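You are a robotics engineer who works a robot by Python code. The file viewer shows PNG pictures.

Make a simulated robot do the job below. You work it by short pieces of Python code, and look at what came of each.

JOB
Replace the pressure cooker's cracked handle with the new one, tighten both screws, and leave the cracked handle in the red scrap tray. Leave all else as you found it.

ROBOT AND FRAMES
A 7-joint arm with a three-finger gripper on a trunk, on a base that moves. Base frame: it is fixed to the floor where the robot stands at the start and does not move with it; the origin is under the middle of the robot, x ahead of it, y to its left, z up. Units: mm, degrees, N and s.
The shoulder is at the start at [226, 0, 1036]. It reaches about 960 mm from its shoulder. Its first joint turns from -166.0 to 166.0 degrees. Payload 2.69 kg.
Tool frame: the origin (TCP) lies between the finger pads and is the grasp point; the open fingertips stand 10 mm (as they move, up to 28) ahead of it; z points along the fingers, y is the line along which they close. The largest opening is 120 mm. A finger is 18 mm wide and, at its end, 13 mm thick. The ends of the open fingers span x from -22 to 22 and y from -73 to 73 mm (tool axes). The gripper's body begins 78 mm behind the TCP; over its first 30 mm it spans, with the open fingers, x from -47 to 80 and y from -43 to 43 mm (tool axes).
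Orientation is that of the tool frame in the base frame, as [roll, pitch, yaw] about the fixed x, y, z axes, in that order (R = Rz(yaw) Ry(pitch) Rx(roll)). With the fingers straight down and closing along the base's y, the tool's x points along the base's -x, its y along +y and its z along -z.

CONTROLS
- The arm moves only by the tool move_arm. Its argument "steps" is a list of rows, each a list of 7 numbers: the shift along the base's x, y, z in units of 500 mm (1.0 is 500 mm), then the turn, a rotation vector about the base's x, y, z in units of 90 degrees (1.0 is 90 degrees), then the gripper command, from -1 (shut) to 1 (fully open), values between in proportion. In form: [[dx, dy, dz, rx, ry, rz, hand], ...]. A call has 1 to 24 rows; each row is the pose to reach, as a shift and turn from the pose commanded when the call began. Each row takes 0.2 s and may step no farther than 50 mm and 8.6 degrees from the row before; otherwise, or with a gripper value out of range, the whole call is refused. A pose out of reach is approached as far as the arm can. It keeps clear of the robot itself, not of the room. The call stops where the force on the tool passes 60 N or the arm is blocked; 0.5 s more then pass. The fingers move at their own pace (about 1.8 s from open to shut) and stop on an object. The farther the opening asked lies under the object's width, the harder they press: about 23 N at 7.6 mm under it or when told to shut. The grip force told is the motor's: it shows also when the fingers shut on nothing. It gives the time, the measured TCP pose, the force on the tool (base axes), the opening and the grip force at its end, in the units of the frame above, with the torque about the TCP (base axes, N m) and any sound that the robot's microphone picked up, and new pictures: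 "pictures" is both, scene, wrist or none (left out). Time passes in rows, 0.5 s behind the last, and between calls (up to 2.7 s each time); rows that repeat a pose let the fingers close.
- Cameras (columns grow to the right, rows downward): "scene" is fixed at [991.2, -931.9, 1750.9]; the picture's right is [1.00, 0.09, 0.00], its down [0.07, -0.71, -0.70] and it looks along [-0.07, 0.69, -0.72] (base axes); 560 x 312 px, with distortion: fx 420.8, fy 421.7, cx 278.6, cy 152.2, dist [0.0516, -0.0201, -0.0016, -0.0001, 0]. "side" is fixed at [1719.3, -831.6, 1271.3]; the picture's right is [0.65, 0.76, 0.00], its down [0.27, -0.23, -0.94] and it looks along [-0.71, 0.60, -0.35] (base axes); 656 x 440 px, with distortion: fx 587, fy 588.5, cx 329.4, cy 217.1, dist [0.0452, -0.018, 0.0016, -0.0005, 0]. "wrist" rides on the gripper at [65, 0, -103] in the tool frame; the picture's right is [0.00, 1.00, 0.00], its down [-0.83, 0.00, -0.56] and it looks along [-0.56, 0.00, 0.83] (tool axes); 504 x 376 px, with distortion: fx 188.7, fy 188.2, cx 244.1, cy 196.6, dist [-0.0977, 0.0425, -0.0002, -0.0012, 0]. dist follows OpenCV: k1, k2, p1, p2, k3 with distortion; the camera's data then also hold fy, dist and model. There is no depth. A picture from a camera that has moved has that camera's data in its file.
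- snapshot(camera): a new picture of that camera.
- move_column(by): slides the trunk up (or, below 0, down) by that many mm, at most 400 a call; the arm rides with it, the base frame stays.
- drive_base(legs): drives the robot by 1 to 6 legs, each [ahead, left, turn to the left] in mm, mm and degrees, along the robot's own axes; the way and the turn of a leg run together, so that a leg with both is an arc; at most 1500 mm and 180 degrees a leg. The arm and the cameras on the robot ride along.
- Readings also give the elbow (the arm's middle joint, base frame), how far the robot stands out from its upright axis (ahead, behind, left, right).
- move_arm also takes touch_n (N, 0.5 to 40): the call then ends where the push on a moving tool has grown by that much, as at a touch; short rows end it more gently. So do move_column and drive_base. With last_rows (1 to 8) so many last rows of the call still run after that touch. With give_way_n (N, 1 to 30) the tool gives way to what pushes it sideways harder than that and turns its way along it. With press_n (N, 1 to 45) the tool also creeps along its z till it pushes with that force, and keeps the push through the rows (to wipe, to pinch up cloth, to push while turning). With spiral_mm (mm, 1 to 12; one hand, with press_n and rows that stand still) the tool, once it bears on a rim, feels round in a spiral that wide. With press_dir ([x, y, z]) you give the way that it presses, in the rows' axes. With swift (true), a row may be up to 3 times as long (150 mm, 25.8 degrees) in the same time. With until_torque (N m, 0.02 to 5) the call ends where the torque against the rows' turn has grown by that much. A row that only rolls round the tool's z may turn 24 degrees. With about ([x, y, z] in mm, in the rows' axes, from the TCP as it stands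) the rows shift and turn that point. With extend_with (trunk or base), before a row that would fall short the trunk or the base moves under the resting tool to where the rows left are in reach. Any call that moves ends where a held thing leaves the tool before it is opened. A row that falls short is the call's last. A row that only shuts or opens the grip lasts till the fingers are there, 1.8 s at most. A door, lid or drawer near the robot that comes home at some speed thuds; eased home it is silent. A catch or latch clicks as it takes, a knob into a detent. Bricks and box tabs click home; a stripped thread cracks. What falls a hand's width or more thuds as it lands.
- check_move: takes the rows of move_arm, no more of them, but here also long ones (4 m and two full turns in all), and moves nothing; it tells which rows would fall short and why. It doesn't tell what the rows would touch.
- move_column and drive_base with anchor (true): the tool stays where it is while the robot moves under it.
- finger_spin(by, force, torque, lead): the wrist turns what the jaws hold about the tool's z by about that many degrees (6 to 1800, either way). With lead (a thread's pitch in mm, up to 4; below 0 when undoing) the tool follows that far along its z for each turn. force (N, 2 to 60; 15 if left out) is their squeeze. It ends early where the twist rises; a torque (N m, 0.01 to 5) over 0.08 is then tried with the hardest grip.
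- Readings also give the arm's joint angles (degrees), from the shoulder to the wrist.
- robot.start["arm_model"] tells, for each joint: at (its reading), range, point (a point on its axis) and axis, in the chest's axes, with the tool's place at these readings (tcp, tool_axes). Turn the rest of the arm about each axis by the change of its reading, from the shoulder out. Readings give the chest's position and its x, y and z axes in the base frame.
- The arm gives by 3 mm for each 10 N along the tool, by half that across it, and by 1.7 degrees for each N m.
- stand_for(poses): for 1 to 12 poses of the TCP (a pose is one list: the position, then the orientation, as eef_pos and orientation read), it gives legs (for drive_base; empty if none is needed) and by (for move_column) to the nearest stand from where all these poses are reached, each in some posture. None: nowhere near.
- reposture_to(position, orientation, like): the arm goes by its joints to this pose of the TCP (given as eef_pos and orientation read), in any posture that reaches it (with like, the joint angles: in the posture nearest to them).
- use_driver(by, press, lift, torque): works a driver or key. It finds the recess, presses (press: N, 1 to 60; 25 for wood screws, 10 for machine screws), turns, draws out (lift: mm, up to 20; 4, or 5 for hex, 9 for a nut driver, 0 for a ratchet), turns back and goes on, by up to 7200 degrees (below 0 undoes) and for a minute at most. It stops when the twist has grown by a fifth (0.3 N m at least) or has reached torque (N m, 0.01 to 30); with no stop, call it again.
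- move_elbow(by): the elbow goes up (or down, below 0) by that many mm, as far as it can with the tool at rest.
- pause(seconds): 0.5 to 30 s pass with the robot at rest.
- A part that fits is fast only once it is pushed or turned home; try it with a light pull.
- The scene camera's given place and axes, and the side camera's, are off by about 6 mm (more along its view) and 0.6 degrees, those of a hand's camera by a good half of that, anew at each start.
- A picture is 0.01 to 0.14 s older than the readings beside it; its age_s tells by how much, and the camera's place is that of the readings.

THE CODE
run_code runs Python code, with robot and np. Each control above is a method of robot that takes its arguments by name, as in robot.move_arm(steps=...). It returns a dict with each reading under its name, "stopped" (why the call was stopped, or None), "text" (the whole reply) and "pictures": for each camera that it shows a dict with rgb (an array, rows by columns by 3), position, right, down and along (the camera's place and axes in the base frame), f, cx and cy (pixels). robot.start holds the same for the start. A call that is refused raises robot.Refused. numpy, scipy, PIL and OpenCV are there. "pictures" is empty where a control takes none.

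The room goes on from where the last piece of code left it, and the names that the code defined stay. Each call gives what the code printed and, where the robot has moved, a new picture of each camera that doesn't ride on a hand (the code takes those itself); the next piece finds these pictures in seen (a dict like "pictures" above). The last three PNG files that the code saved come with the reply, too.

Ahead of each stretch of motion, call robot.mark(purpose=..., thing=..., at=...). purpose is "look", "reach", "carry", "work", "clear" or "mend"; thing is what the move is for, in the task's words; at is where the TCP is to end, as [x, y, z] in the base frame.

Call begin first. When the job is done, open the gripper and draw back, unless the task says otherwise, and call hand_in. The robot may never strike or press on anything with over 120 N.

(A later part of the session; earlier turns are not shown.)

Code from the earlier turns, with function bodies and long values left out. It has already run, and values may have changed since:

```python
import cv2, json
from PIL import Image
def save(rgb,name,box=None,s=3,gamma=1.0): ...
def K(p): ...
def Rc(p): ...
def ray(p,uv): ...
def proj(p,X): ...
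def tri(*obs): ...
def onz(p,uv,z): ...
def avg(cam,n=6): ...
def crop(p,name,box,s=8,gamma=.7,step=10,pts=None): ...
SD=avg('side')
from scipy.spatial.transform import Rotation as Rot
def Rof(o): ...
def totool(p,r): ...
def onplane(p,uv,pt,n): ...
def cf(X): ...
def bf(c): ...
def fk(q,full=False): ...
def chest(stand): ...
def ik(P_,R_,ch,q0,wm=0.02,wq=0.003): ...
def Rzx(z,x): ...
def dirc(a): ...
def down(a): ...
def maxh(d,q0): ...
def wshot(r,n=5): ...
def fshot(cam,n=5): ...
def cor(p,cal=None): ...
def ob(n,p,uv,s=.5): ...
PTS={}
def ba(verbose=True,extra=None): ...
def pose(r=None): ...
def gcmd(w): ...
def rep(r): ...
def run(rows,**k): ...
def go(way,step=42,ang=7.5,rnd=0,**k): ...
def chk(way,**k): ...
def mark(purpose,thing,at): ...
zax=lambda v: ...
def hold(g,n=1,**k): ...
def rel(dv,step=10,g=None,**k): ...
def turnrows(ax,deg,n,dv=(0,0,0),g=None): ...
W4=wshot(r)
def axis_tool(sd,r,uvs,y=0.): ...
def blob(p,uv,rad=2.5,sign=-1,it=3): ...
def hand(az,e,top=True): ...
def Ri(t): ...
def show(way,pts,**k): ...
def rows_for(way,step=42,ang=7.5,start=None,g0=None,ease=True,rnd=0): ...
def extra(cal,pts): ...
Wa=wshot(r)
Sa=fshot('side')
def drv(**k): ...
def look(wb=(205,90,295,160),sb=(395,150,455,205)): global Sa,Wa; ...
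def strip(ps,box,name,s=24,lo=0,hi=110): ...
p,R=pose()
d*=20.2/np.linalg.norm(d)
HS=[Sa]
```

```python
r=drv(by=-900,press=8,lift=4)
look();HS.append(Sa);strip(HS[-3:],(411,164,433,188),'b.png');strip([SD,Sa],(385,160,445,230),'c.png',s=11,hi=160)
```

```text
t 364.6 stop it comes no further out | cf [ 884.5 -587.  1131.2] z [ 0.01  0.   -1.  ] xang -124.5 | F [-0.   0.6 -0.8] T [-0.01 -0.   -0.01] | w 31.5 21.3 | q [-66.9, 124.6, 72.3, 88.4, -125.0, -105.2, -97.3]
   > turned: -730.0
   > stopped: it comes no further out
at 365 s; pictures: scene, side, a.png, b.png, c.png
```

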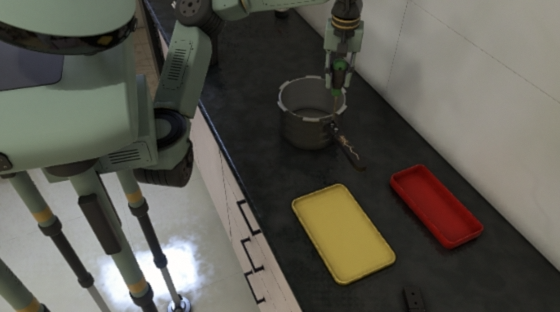

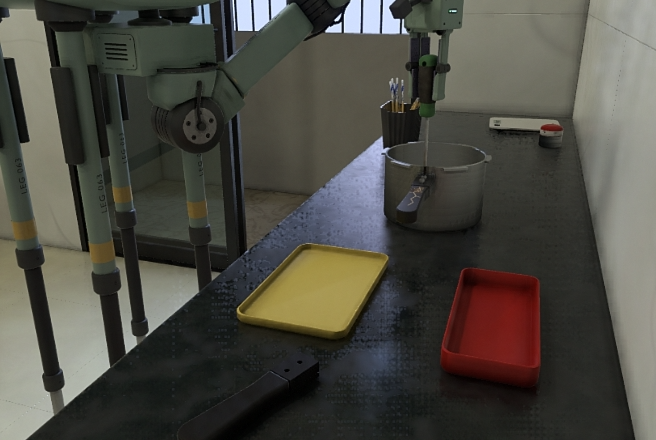

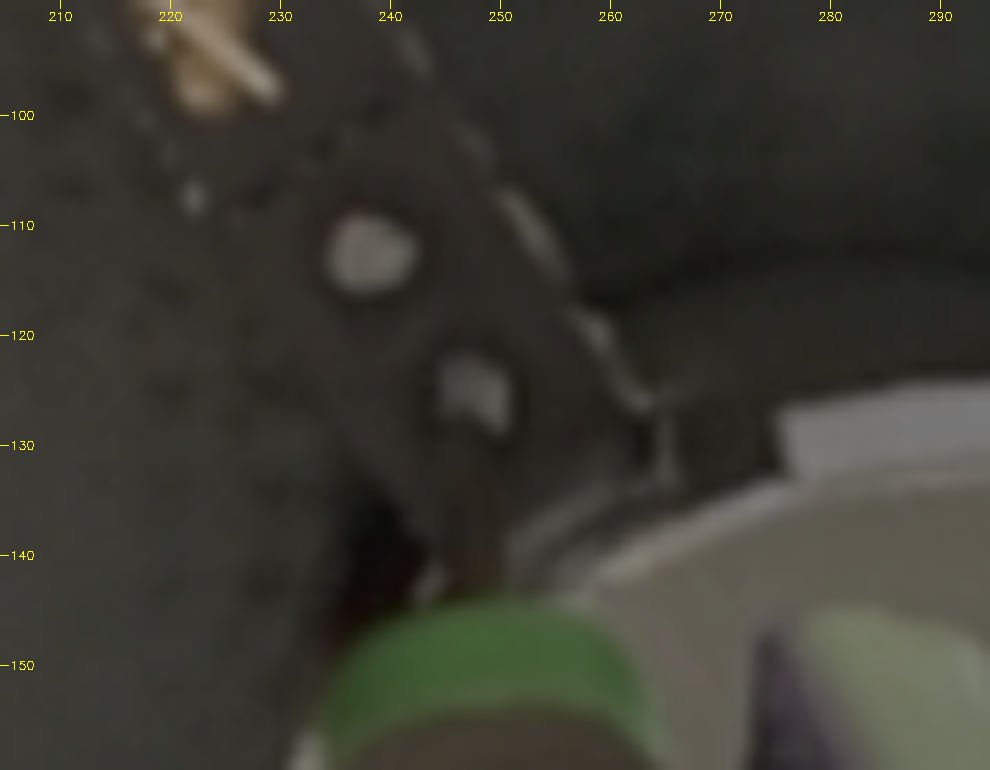

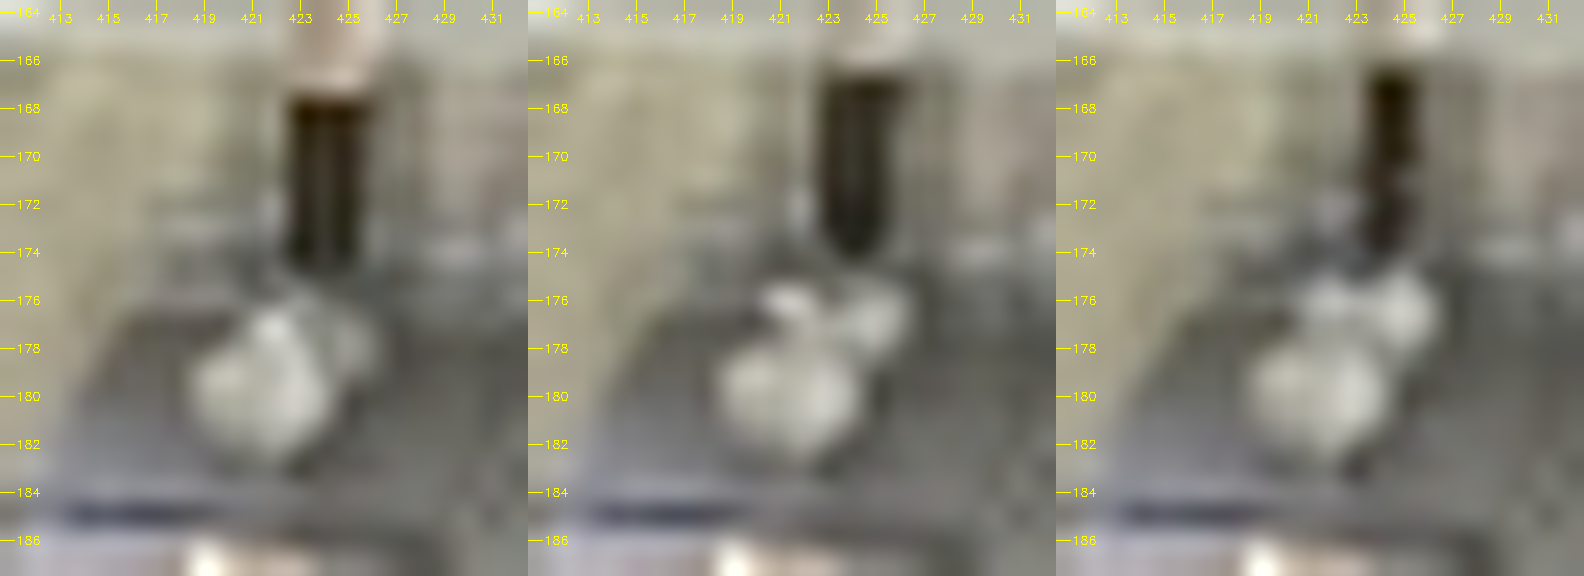

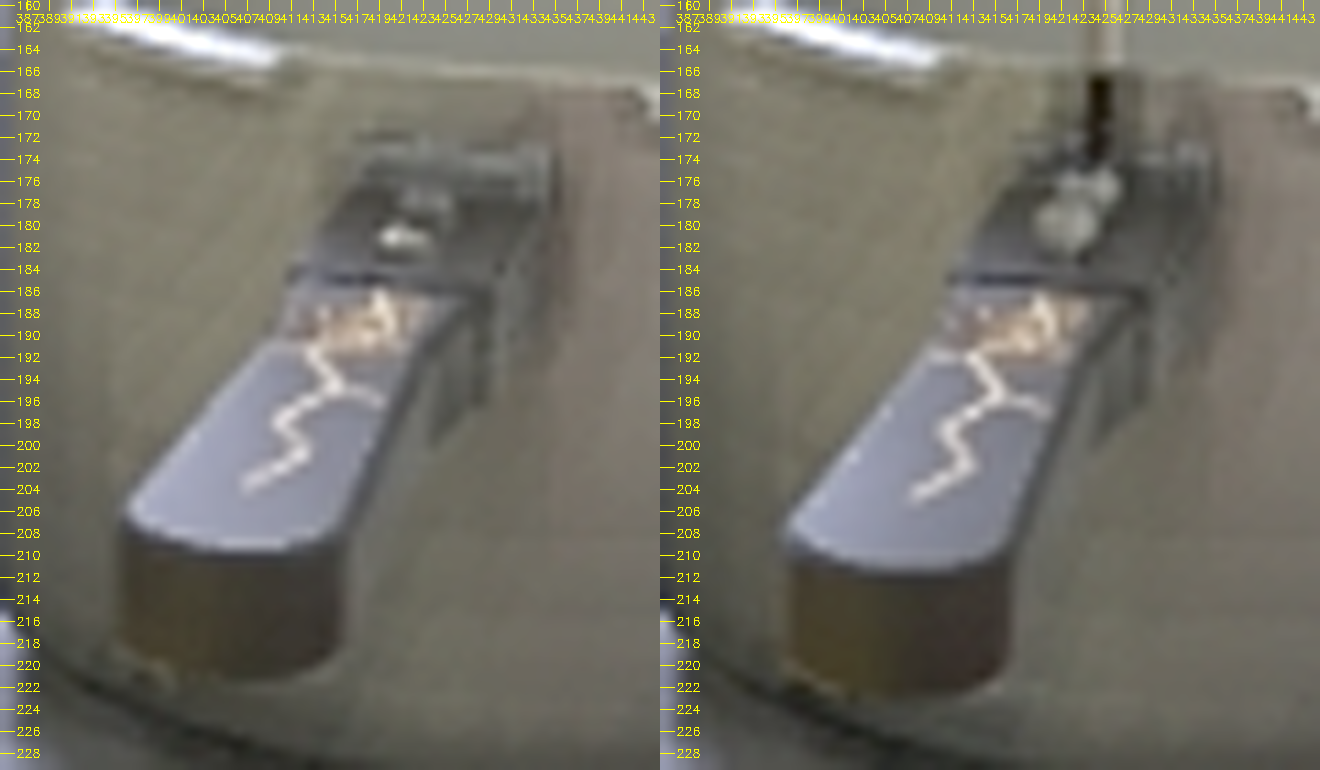

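```python
Wold=Wa;SDold=Sa
def rollz(R,a): return R@Rot.from_rotvec([0,0,np.radians(a)]).as_matrix()
RP=rollz(hand(1,6),-15);PP=bf((978.3,-962,895.3))
p,R=pose()
way1=[(p+[0,0,14],down(-128),None),(bf((890,-680,1146)),down(160),None),(bf((900,-790,1135)),down(80),None)]
show(way1,[(0,0,164)],ang=8.4);chk(way1,ang=8.4)
Ra=down(80);rv=Rot.from_matrix(RP@Ra.T).as_rotvec();print(np.degrees(np.linalg.norm(rv)))
def Rj(t): return Rot.from_rotvec(rv*t).as_matrix()@Ra
way2=[(bf((940,-900,1060)),Rj(.5),None),(PP+bf((-3,0,40)),Rj(.92),None),(PP+[0,0,10],RP,None)]
for w in rows_for(way2,start=(way1[-1][0],Ra),ang=8.2):
    pp=way1[-1][0]+np.array(w[:3])*500;RR=Rot.from_rotvec(np.array(w[3:6])*np.pi/2).as_matrix()@Ra
    print(cf(pp).round(0),cf(pp+RR@[0,0,164]).round(0),cf(pp+RR@[0,0,-235]).round(0),cf(pp+RR@[-47,0,-78]).round(0))
```

```text
20 rows
[ 885. -588. 1145.] [ 885. -588.  981.]
[ 885. -599. 1145.] [ 885. -599.  981.]
[ 886. -609. 1145.] [ 886. -609.  981.]
[ 886. -620. 1145.] [ 886. -620.  981.]
[ 887. -631. 1146.] [ 887. -631.  982.]
[ 888. -641. 1146.] [ 888. -641.  982.]
[ 888. -652. 1146.] [ 888. -652.  982.]
[ 889. -662. 1146.] [ 889. -662.  982.]
[ 890. -673. 1146.] [ 890. -673.  982.]
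[ 890. -684. 1146.] [ 890. -684.  982.]
[ 891. -695. 1145.] [ 891. -695.  981.]
[ 892. -706. 1143.] [ 892. -706.  979.]
[ 893. -717. 1142.] [ 893. -717.  978.]
[ 894. -729. 1141.] [ 894. -729.  977.]
[ 895. -740. 1140.] [ 895. -740.  976.]
[ 896. -751. 1139.] [ 896. -751.  975.]
[ 897. -762. 1138.] [ 897. -762.  974.]
[ 899. -774. 1137.] [ 899. -774.  973.]
[ 900. -785. 1136.] [ 900. -785.  972.]
[ 900. -790. 1135.] [ 900. -790.  971.]
every row is in reach
101.86691178746491
[ 903. -799. 1129.] [ 912. -794.  965.] [ 890. -807. 1363.] [ 889. -848. 1204.]
[ 910. -816. 1117.] [ 935. -801.  956.] [ 873. -838. 1348.] [ 885. -868. 1188.]
[ 916. -833. 1106.] [ 959. -810.  949.] [ 854. -866. 1330.] [ 880. -887. 1170.]
[ 922. -850. 1094.] [ 982. -821.  944.] [ 836. -892. 1309.] [ 877. -905. 1151.]
[ 928. -867. 1083.] [1004. -833.  941.] [ 819. -915. 1285.] [ 874. -922. 1131.]
[ 934. -884. 1071.] [1026. -847.  940.] [ 802. -936. 1258.] [ 872. -938. 1110.]
[ 940. -901. 1059.] [1048. -863.  941.] [ 787. -954. 1228.] [ 871. -952. 1088.]
[ 947. -912. 1036.] [1068. -875.  931.] [ 774. -965. 1186.] [ 872. -960. 1055.]
[ 953. -923. 1013.] [1086. -889.  923.] [ 763. -972. 1142.] [ 874. -967. 1021.]
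[ 960. -935.  990.] [1103. -905.  916.] [ 754. -977. 1096.] [ 877. -973.  988.]
[ 966. -946.  968.] [1118. -922.  910.] [ 749. -980. 1050.] [ 882. -978.  954.]
[ 973. -957.  945.] [1131. -941.  904.] [ 746. -981. 1004.] [ 888. -982.  921.]
[ 977. -962.  918.] [1139. -955.  894.] [ 745. -972.  953.] [ 894. -979.  885.]
[ 978. -962.  905.] [1141. -959.  888.] [ 745. -966.  930.] [ 896. -976.  868.]
at 365 s; pictures: scene, side
```

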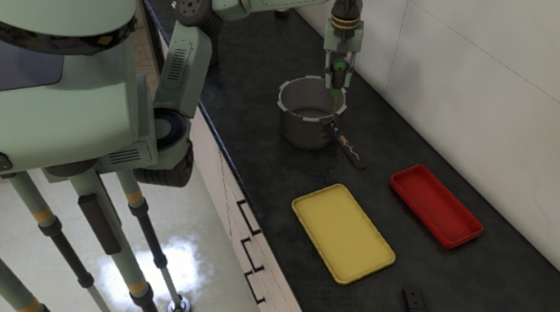

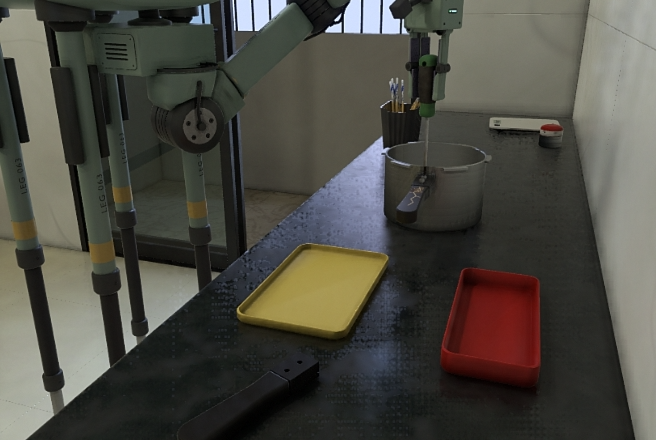

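```python
RP=rollz(hand(4,6.3),-15);PP=bf((978.3,-962,895.3))
mark('carry','screwdriver',PP)
way1=[(p+[0,0,14],down(-128),None),(bf((890,-680,1146)),down(160),None),(bf((900,-790,1139)),down(80),None)]
r=go(way1,ang=8.4)
p,Ra=pose();rv=Rot.from_matrix(RP@Ra.T).as_rotvec()
way2=[(bf((940,-900,1060)),Rj(.5),None),(PP+bf((-3,0,42)),Rj(.92),None),(PP+[0,0,12],RP,None)]
chk(way2,ang=8.2)
r=go(way2,ang=8.2)
look((130,80,380,320),(190,230,600,400))
crop(Sa,'b.png',(190,220,600,400),s=4)
```

```text
t 369.0 stop None | cf [ 897.9 -789.8 1139.5] z [ 0.01 -0.   -1.  ] xang 79.8 | F [-0.1 -0.5  0.4] T [ 0.01 -0.03  0.04] | w 31.5 21.4 | q [-31.8, 116.1, 68.1, 75.8, -112.0, -115.5, 35.9]
   > joints allow a turn about the tool's z of: [130.0, -210.0]
every row is in reach
t 372.3 stop None | cf [ 980.8 -963.7  908. ] z [ 0.99  0.07 -0.11] xang 71.6 | F [ 0.1 -0.5 -1.2] T [ 0.02  0.03 -0.05] | w 31.3 21.5 | q [-3.1, 107.3, 122.2, 101.9, -26.2, -98.1, 39.7]
   > joints allow a turn about the tool's z of: [150.0, -280.0]
at 372 s; pictures: scene, side, a.png, b.png
```

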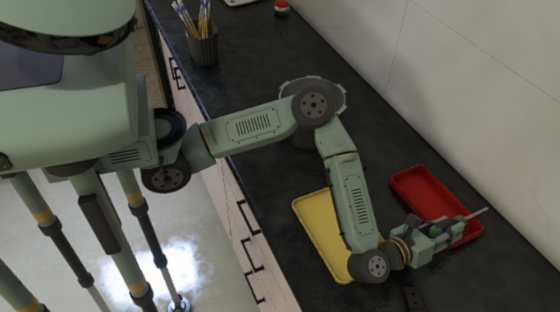

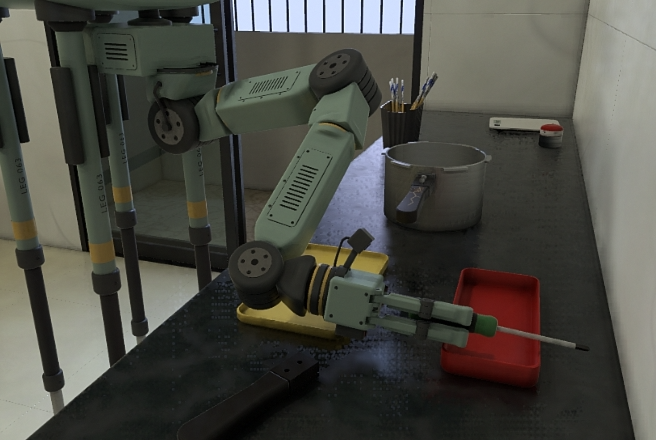

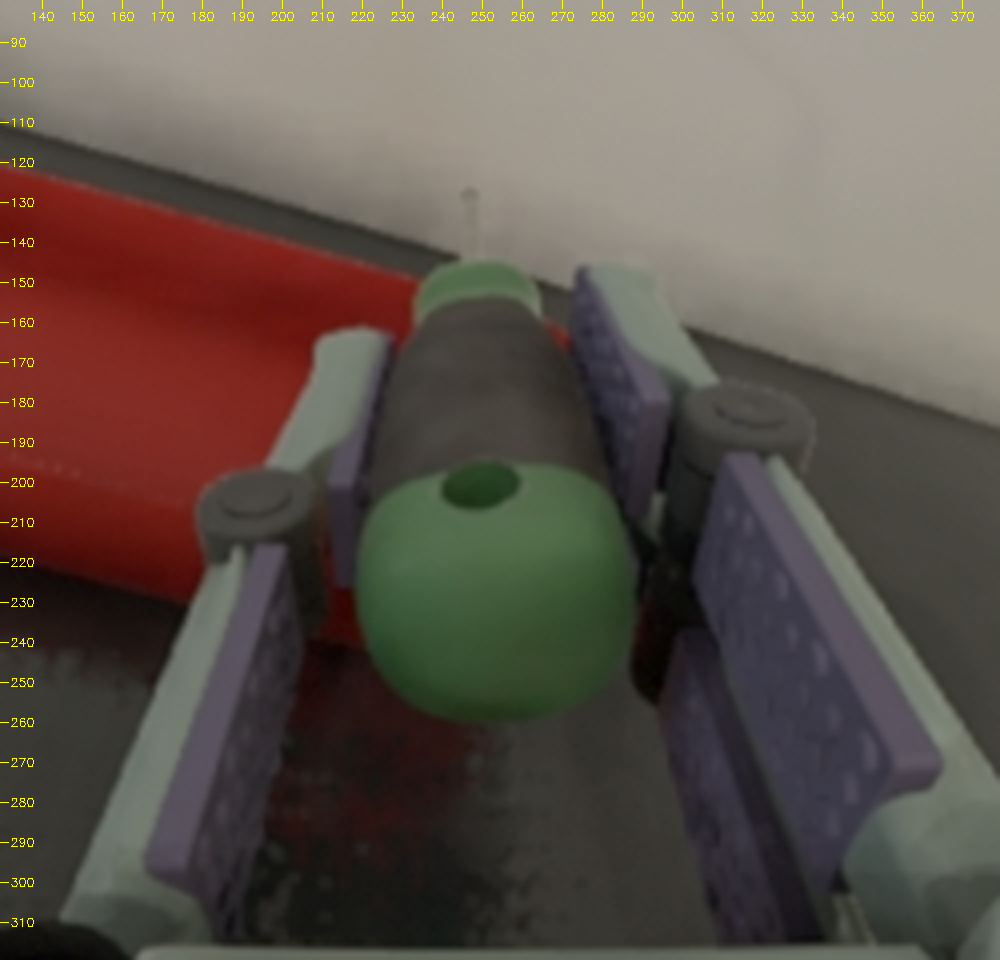

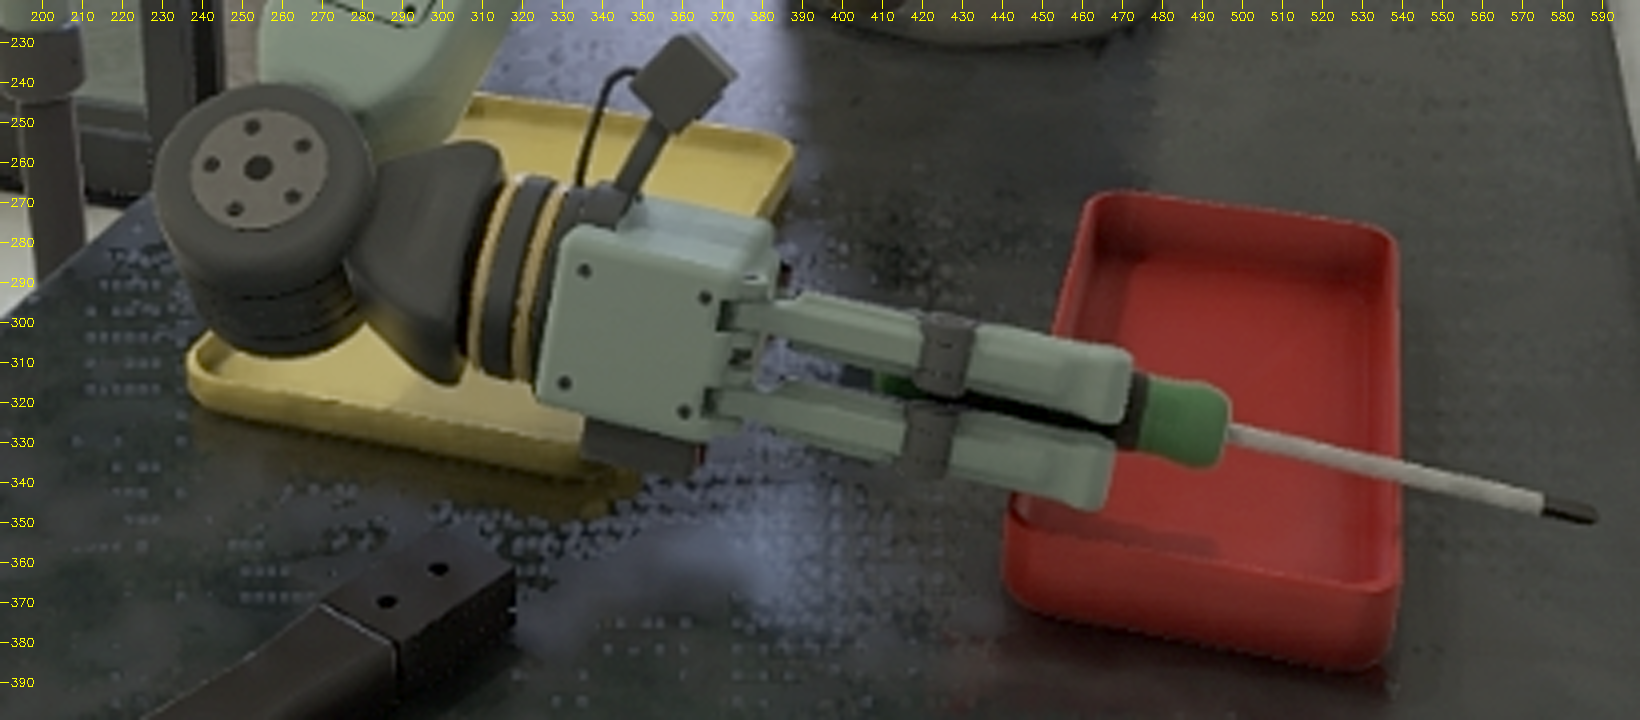

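```python
r=rel(bf([-2,0,-16]),step=4,touch_n=2.5)
REST2=pose()
r=hold(gcmd(38),3)
look((130,80,380,320),(190,230,600,400))
crop(Sa,'b.png',(300,260,600,400),s=5)
```

```text
t 373.8 stop stopped in row 5: the force on the tool changed by as much as was asked; the commanded pose now lies on the row's line, as far along as the tool got | cf [ 978.7 -961.5  897.2] z [ 0.99  0.07 -0.11] xang 71.6 | F [-0.2  0.1 -0.5] T [-0.    0.04 -0.01] | w 31.3 21.3 | q [-3.0, 106.3, 122.7, 101.8, -25.5, -98.5, 39.1]
   > joints allow a turn about the tool's z of: [150.0, -280.0]
   > stopped in row 5: the force on the tool changed by as much as was asked; the commanded pose now lies on the row's line, as far along as the tool got
t 374.8 stop None | cf [ 979.8 -960.7  900.4] z [ 0.99  0.08 -0.11] xang 71.6 | F [-0.6  0.4 -0.2] T [-0.01 -0.01  0.02] | w 38.1 0.1 | q [-3.2, 106.5, 122.5, 102.0, -25.5, -98.4, 39.2]
   > mean force: [-0.33, 0.02, -0.1]
   > joints allow a turn about the tool's z of: [150.0, -280.0]
at 375 s; pictures: scene, side, a.png, b.png
```

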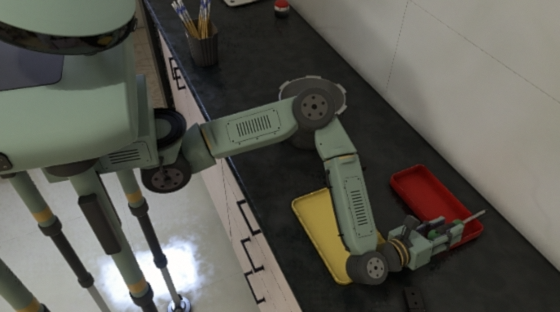

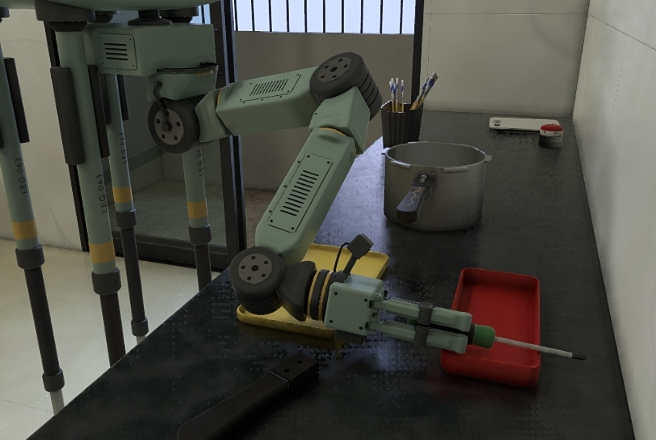

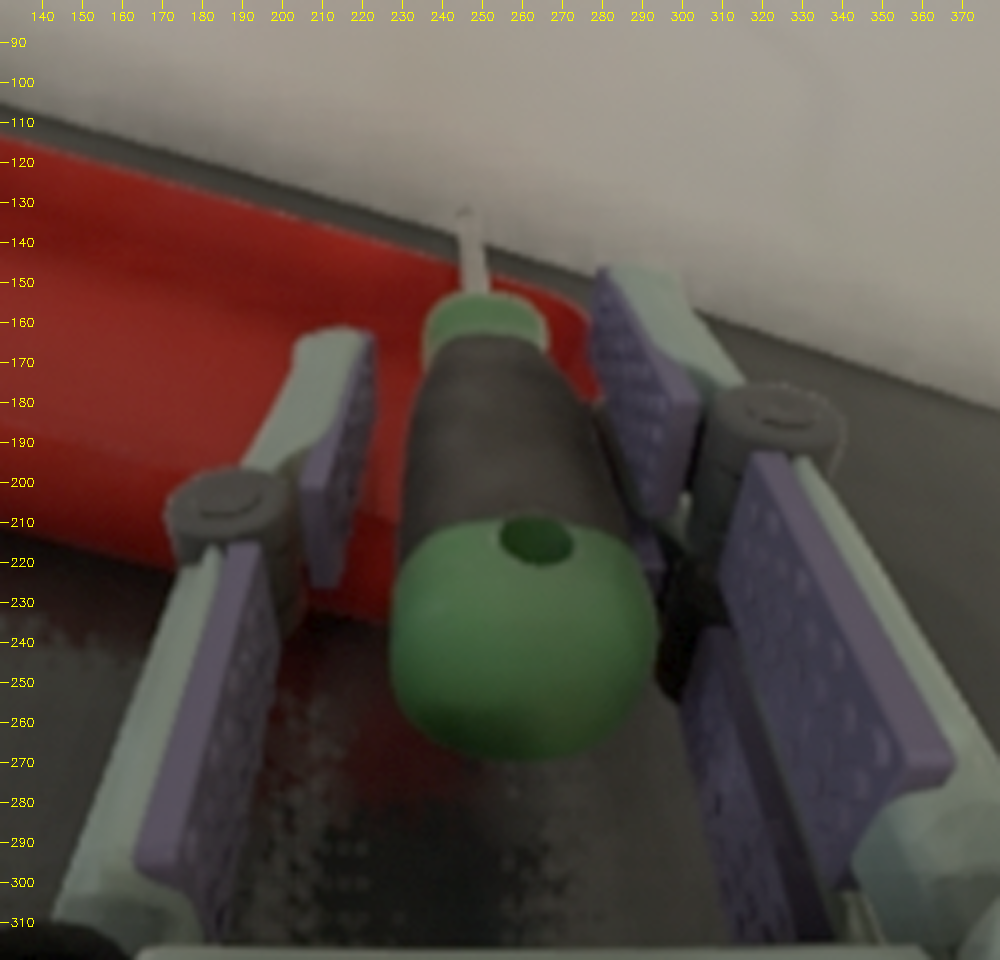

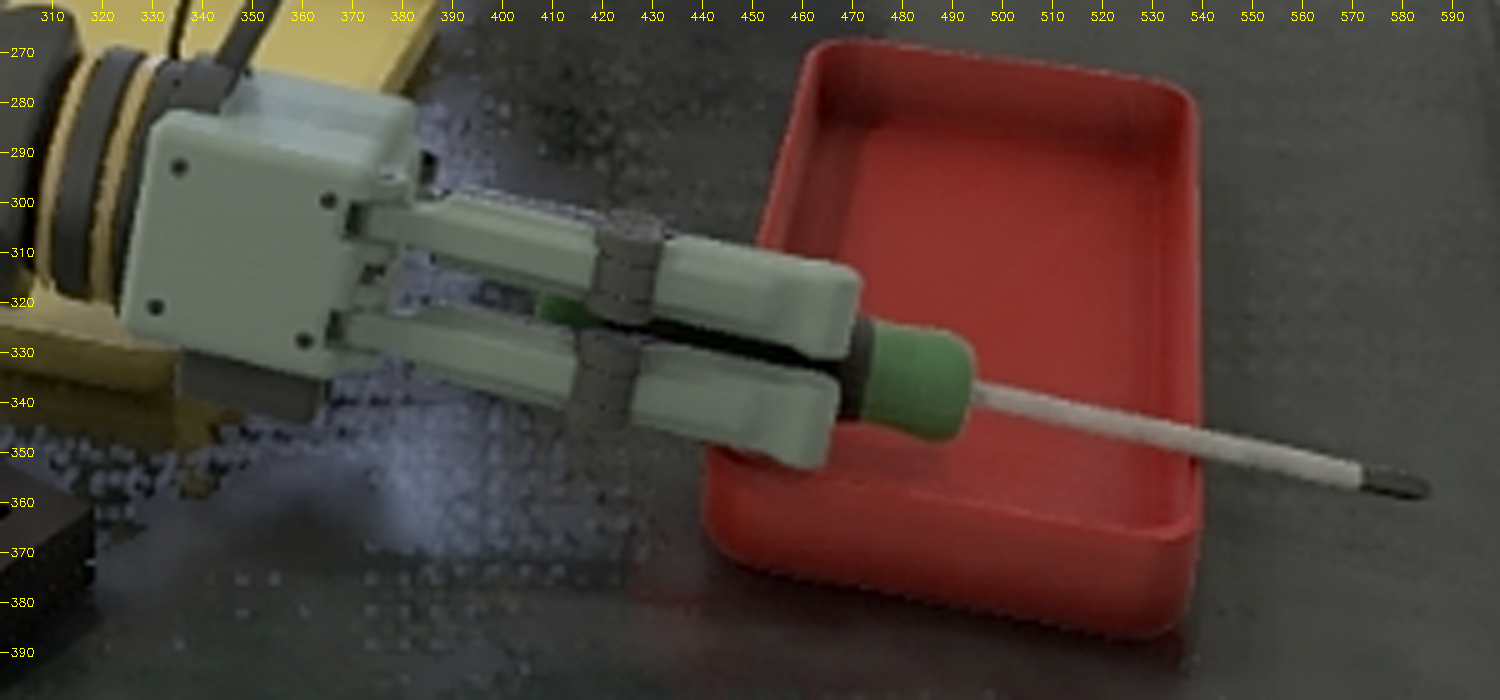

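```python
Wb=Wa
mark('clear','screwdriver',pose()[0]+[0,0,60])
r=hold(gcmd(50),3)
look((130,80,380,320),(300,260,600,400));crop(Sa,'b.png',(300,260,600,400),s=5)
```

```text
t 375.8 stop None | cf [ 979.8 -960.7  900.4] z [ 0.99  0.07 -0.11] xang 71.5 | F [-0.8 -0.2  0. ] T [ 0.02  0.03 -0.01] | w 49.6 0.1 | q [-3.2, 106.5, 122.5, 102.0, -25.5, -98.4, 39.2]
   > mean force: [-0.11, 0.27, 0.04]
   > joints allow a turn about the tool's z of: [150.0, -280.0]
at 376 s; pictures: scene, side, a.png, b.png
```

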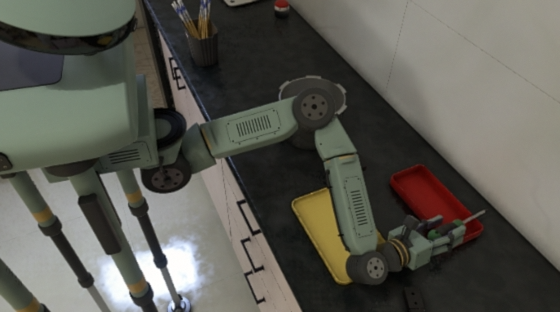

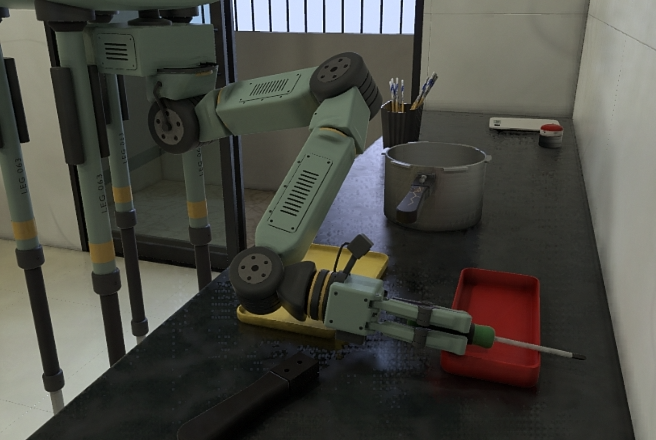

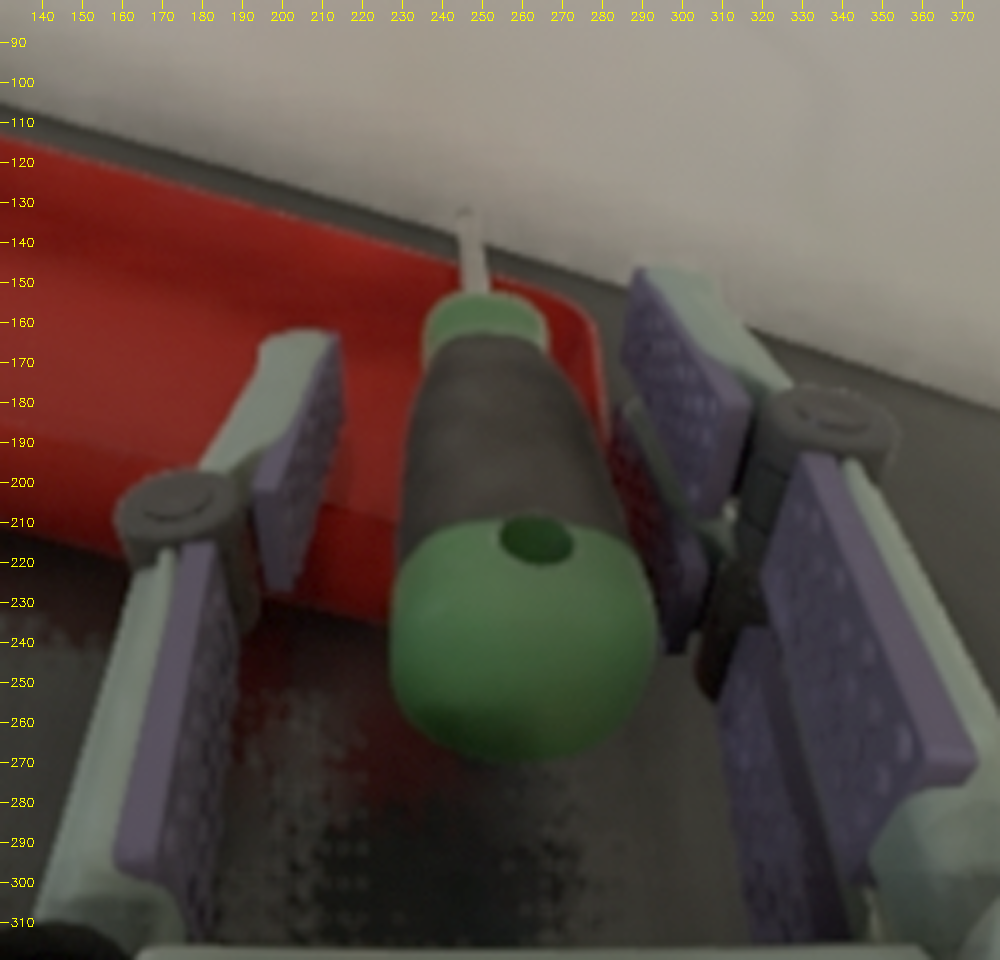

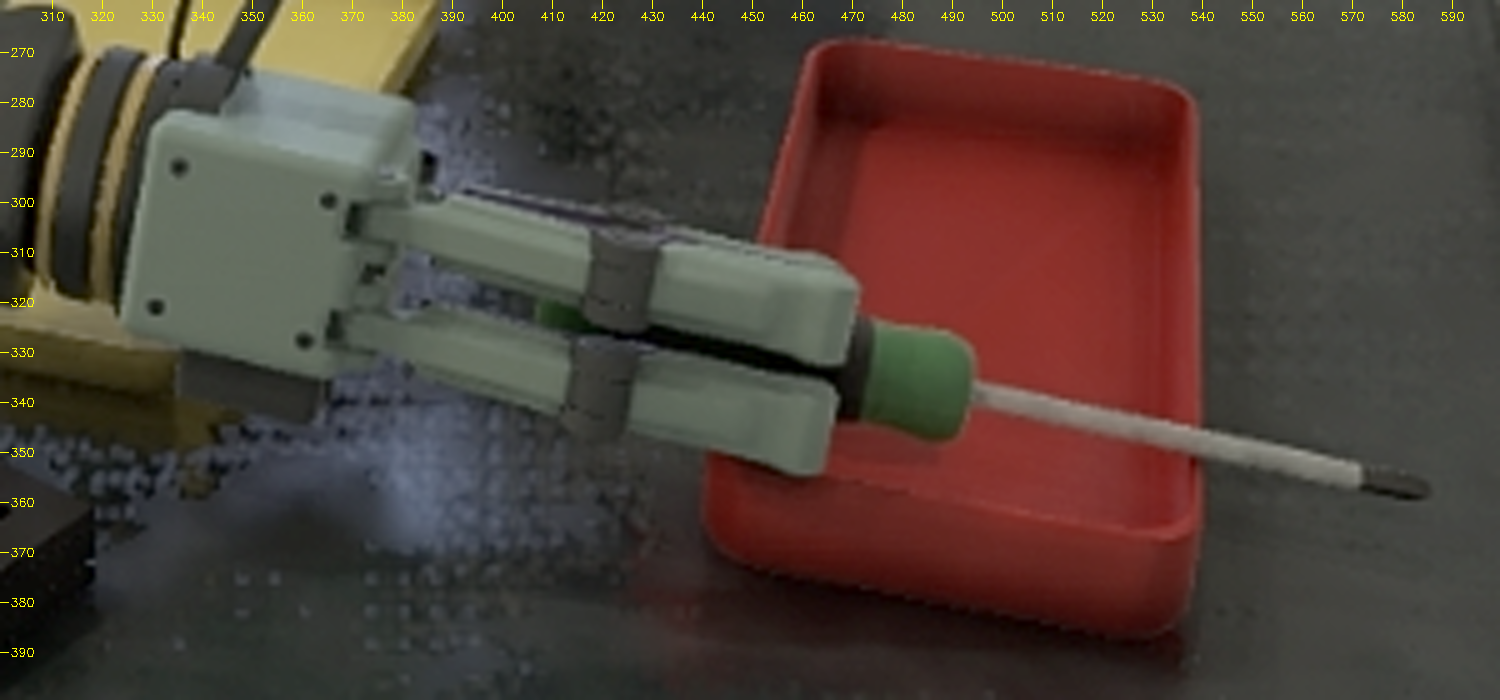

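```python
WD,SDD,SCD=Wa,Sa,fshot('scene')
p,R=pose();RO=down(90);rv=Rot.from_matrix(RO@R.T).as_rotvec()
tg=bf((884.5,-668,1008))
mark('reach','cracked handle',bf((884.5,-668,970)))
way=[(p+R[:,0]*22+[0,0,22],Ri(0),None),(bf((950,-900,1010)),Ri(.4),None),(bf((900,-740,1035)),Ri(.9),None),(tg,RO,gcmd(48))]
show(way,[(0,0,-235),(0,0,30)],ang=8);chk(way,ang=8)
r=go(way,ang=8,rnd=1)
W20=wshot(r);r20=r;save(W20['rgb'],'a.png',s=3,gamma=.6);crop(W20,'b.png',(195,10,305,150),s=8,gamma=.55)
```

```text
16 rows
[ 981. -958.  923.] [ 748. -975.  949.] [1011. -955.  920.]
[ 979. -950.  950.] [ 748. -975.  987.] [1008. -947.  945.]
[ 973. -940.  962.] [ 749. -978. 1021.] [1002. -935.  955.]
[ 967. -929.  975.] [ 752. -979. 1057.] [ 994. -923.  964.]
[ 961. -919.  987.] [ 759. -977. 1091.] [ 987. -912.  974.]
[ 955. -909.  999.] [ 768. -973. 1126.] [ 979. -901.  983.]
[ 949. -897. 1011.] [ 779. -964. 1158.] [ 971. -888.  992.]
[ 941. -873. 1014.] [ 790. -941. 1181.] [ 961. -864.  993.]
[ 934. -849. 1018.] [ 803. -915. 1202.] [ 951. -840.  995.]
[ 927. -825. 1022.] [ 817. -885. 1221.] [ 940. -817.  996.]
[ 919. -801. 1025.] [ 832. -854. 1237.] [ 930. -794.  998.]
[ 912. -777. 1029.] [ 848. -819. 1251.] [ 920. -772. 1001.]
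[ 904. -753. 1033.] [ 863. -783. 1262.] [ 909. -749. 1004.]
[ 896. -723. 1029.] [ 874. -740. 1262.] [ 899. -721.  999.]
[ 888. -685. 1014.] [ 882. -690. 1249.] [ 889. -684.  984.]
[ 884. -668. 1008.] [ 884. -668. 1243.] [ 884. -668.  978.]
every row is in reach
t 379.5 stop None | cf [ 884.5 -670.2 1006.2] z [-0.   -0.01 -1.  ] xang 90.2 | F [-0.2  0.5  0. ] T [0.02 0.02 0.03] | w 48.2 0.1 | q [-55.5, 105.0, 71.5, 101.7, -109.2, -104.1, 28.5]
   > joints allow a turn about the tool's z of: [140.0, -210.0]
at 379 s; pictures: scene, side, a.png, b.png
```

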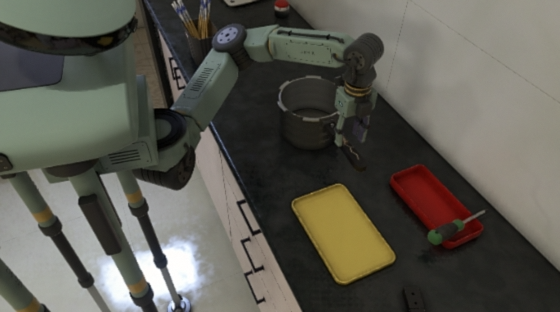

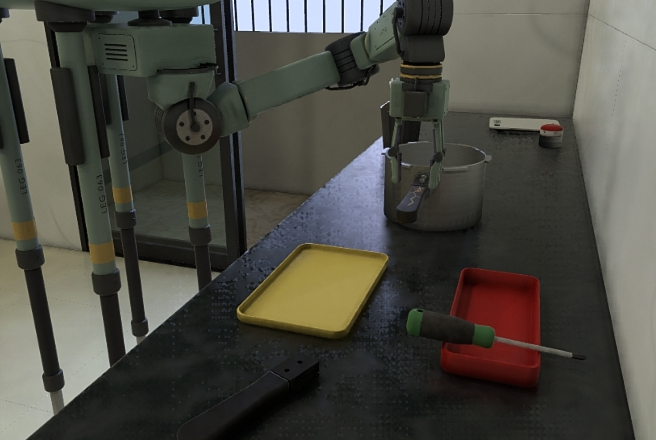

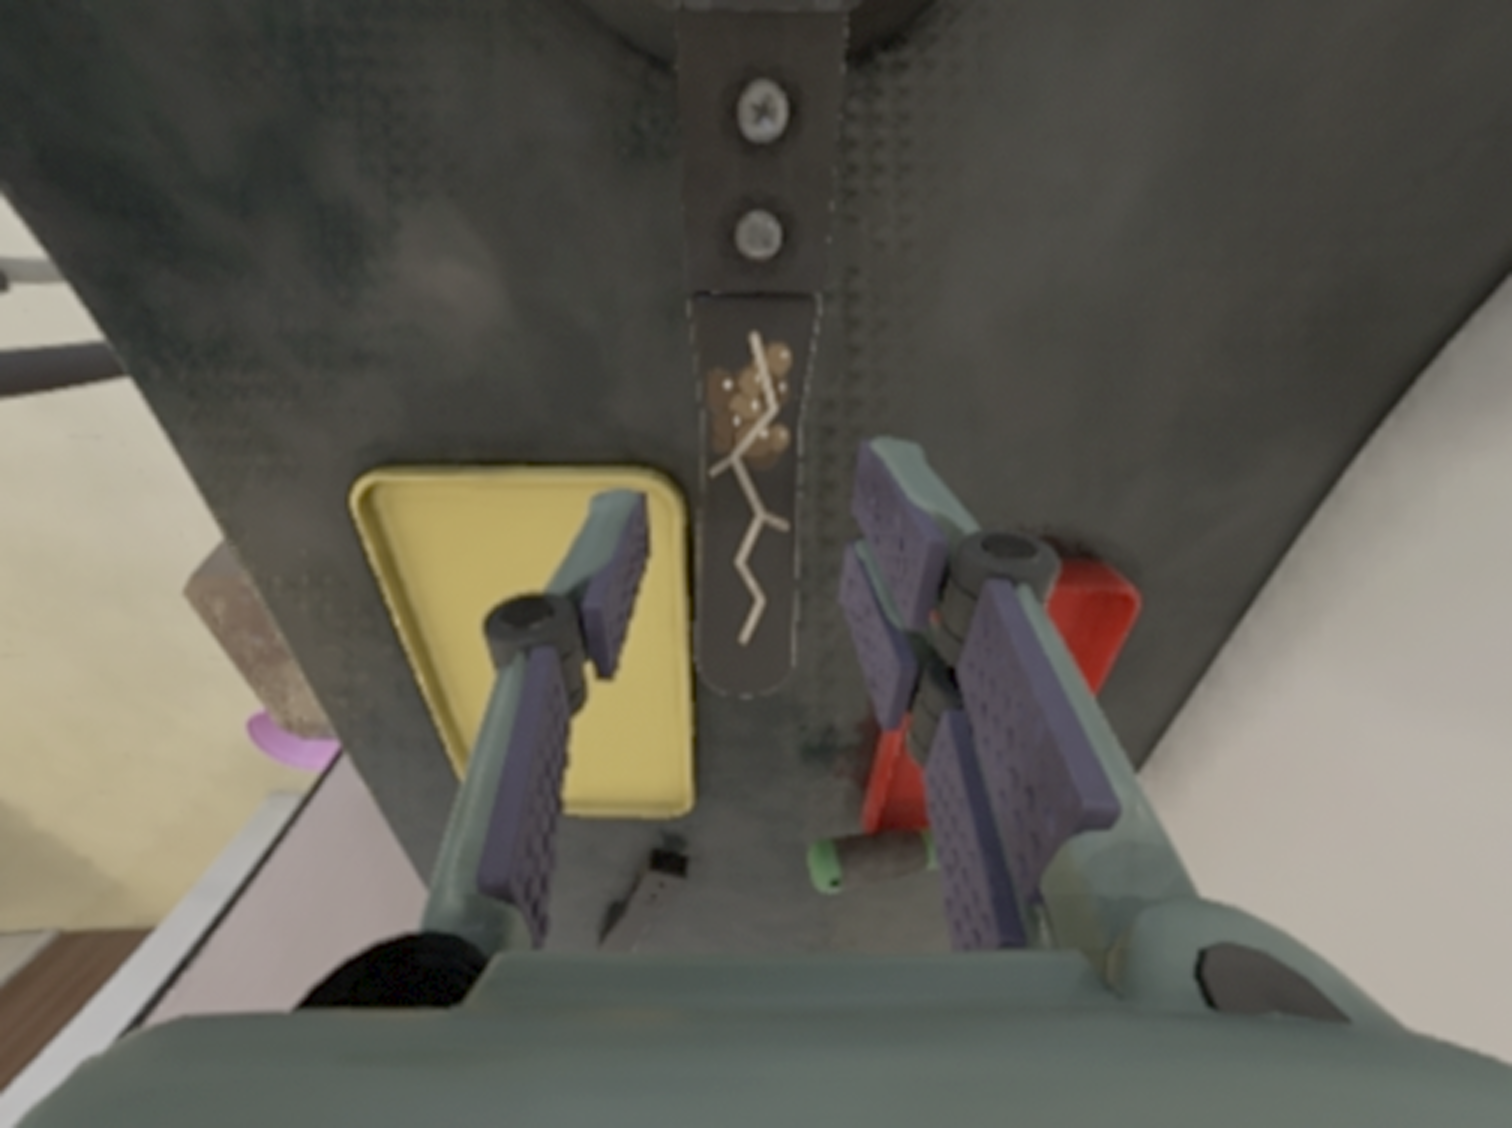

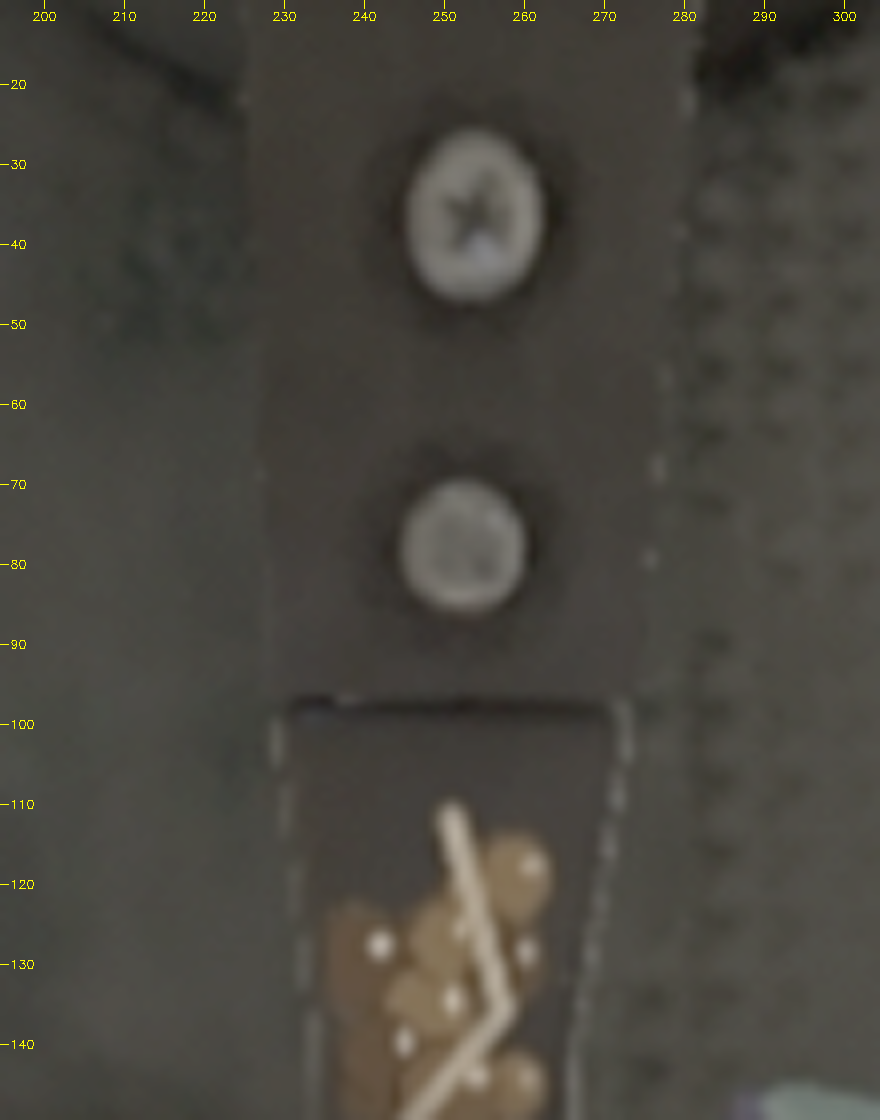

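```python
def ortho(p,z,u0,u1,v0,v1,name,s=5,gamma=.55,c=True):
    q=cor(p) if c else p
    us=np.arange(u0,u1,1/s);vs=np.arange(v1,v0,-1/s);UU,VV=np.meshgrid(us,vs)
    uv=proj(q,bf(np.c_[UU.ravel(),VV.ravel(),np.full(UU.size,z)])).reshape(*UU.shape,2).astype(np.float32)
    a=cv2.remap(p['rgb'],uv[...,0],uv[...,1],cv2.INTER_CUBIC);a=(255*(a/255.)**gamma).astype(np.uint8).copy()
    for u in range(int(u0//10+1)*10,int(u1),10):
        x=int((u-u0)*s);cv2.line(a,(x,0),(x,8),(255,255,0),1);cv2.putText(a,str(u),(x-12,20),0,.35,(255,255,0),1)
    for v in range(int(v0//10+1)*10,int(v1),10):
        y=int((v1-v)*s);cv2.line(a,(0,y),(8,y),(255,255,0),1);cv2.putText(a,str(v),(10,y+4),0,.35,(255,255,0),1)
    if name: Image.fromarray(a).save(name)
    return a
ortho(W20,961,850,920,-770,-560,'a.png',s=6)
w=cor(W20)
for z in(966,968): print(z,[cf(onz(w,uv,z)).round(1).tolist() for uv in[(253.7,36.3),(252.3,77.7),(245,36.3),(262.4,36.3)]])
SD20=fshot('side');SC20=fshot('scene')
print(tri((w,(252.3,77.7)),(cor(SD20),(421.4,179.3))),cf(tri((w,(252.3,77.7)),(cor(SD20),(421.4,179.3)))[0]))
print(cf(tri((w,(247.5,213.7)),(cor(SD20),(407.3,204.8)))[0]),cf(tri((w,(250.7,109.5)),(cor(SD20),(418.9,185.7)))[0]))
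ortho(W4,869.5,740,870,-1230,-1020,'b.png',s=5,gamma=.5);ortho(SD,869.5,740,870,-1230,-1020,'c.png',s=5,gamma=.5)
```

```text
966 [[885.3, -588.4, 966.0], [885.1, -609.3, 966.0], [880.2, -588.4, 966.0], [890.3, -588.3, 966.0]]
968 [[885.2, -588.7, 968.0], [885.0, -609.3, 968.0], [880.3, -588.7, 968.0], [890.1, -588.6, 968.0]]
(array([1071.8,  -74. ,  967.3]), [0.2, 0.2]) [ 884.87 -609.29  967.3 ]
[ 884.36 -725.28  958.8 ] [ 884.55 -629.08  961.5 ]
at 379 s; pictures: a.png, b.png, c.png
```

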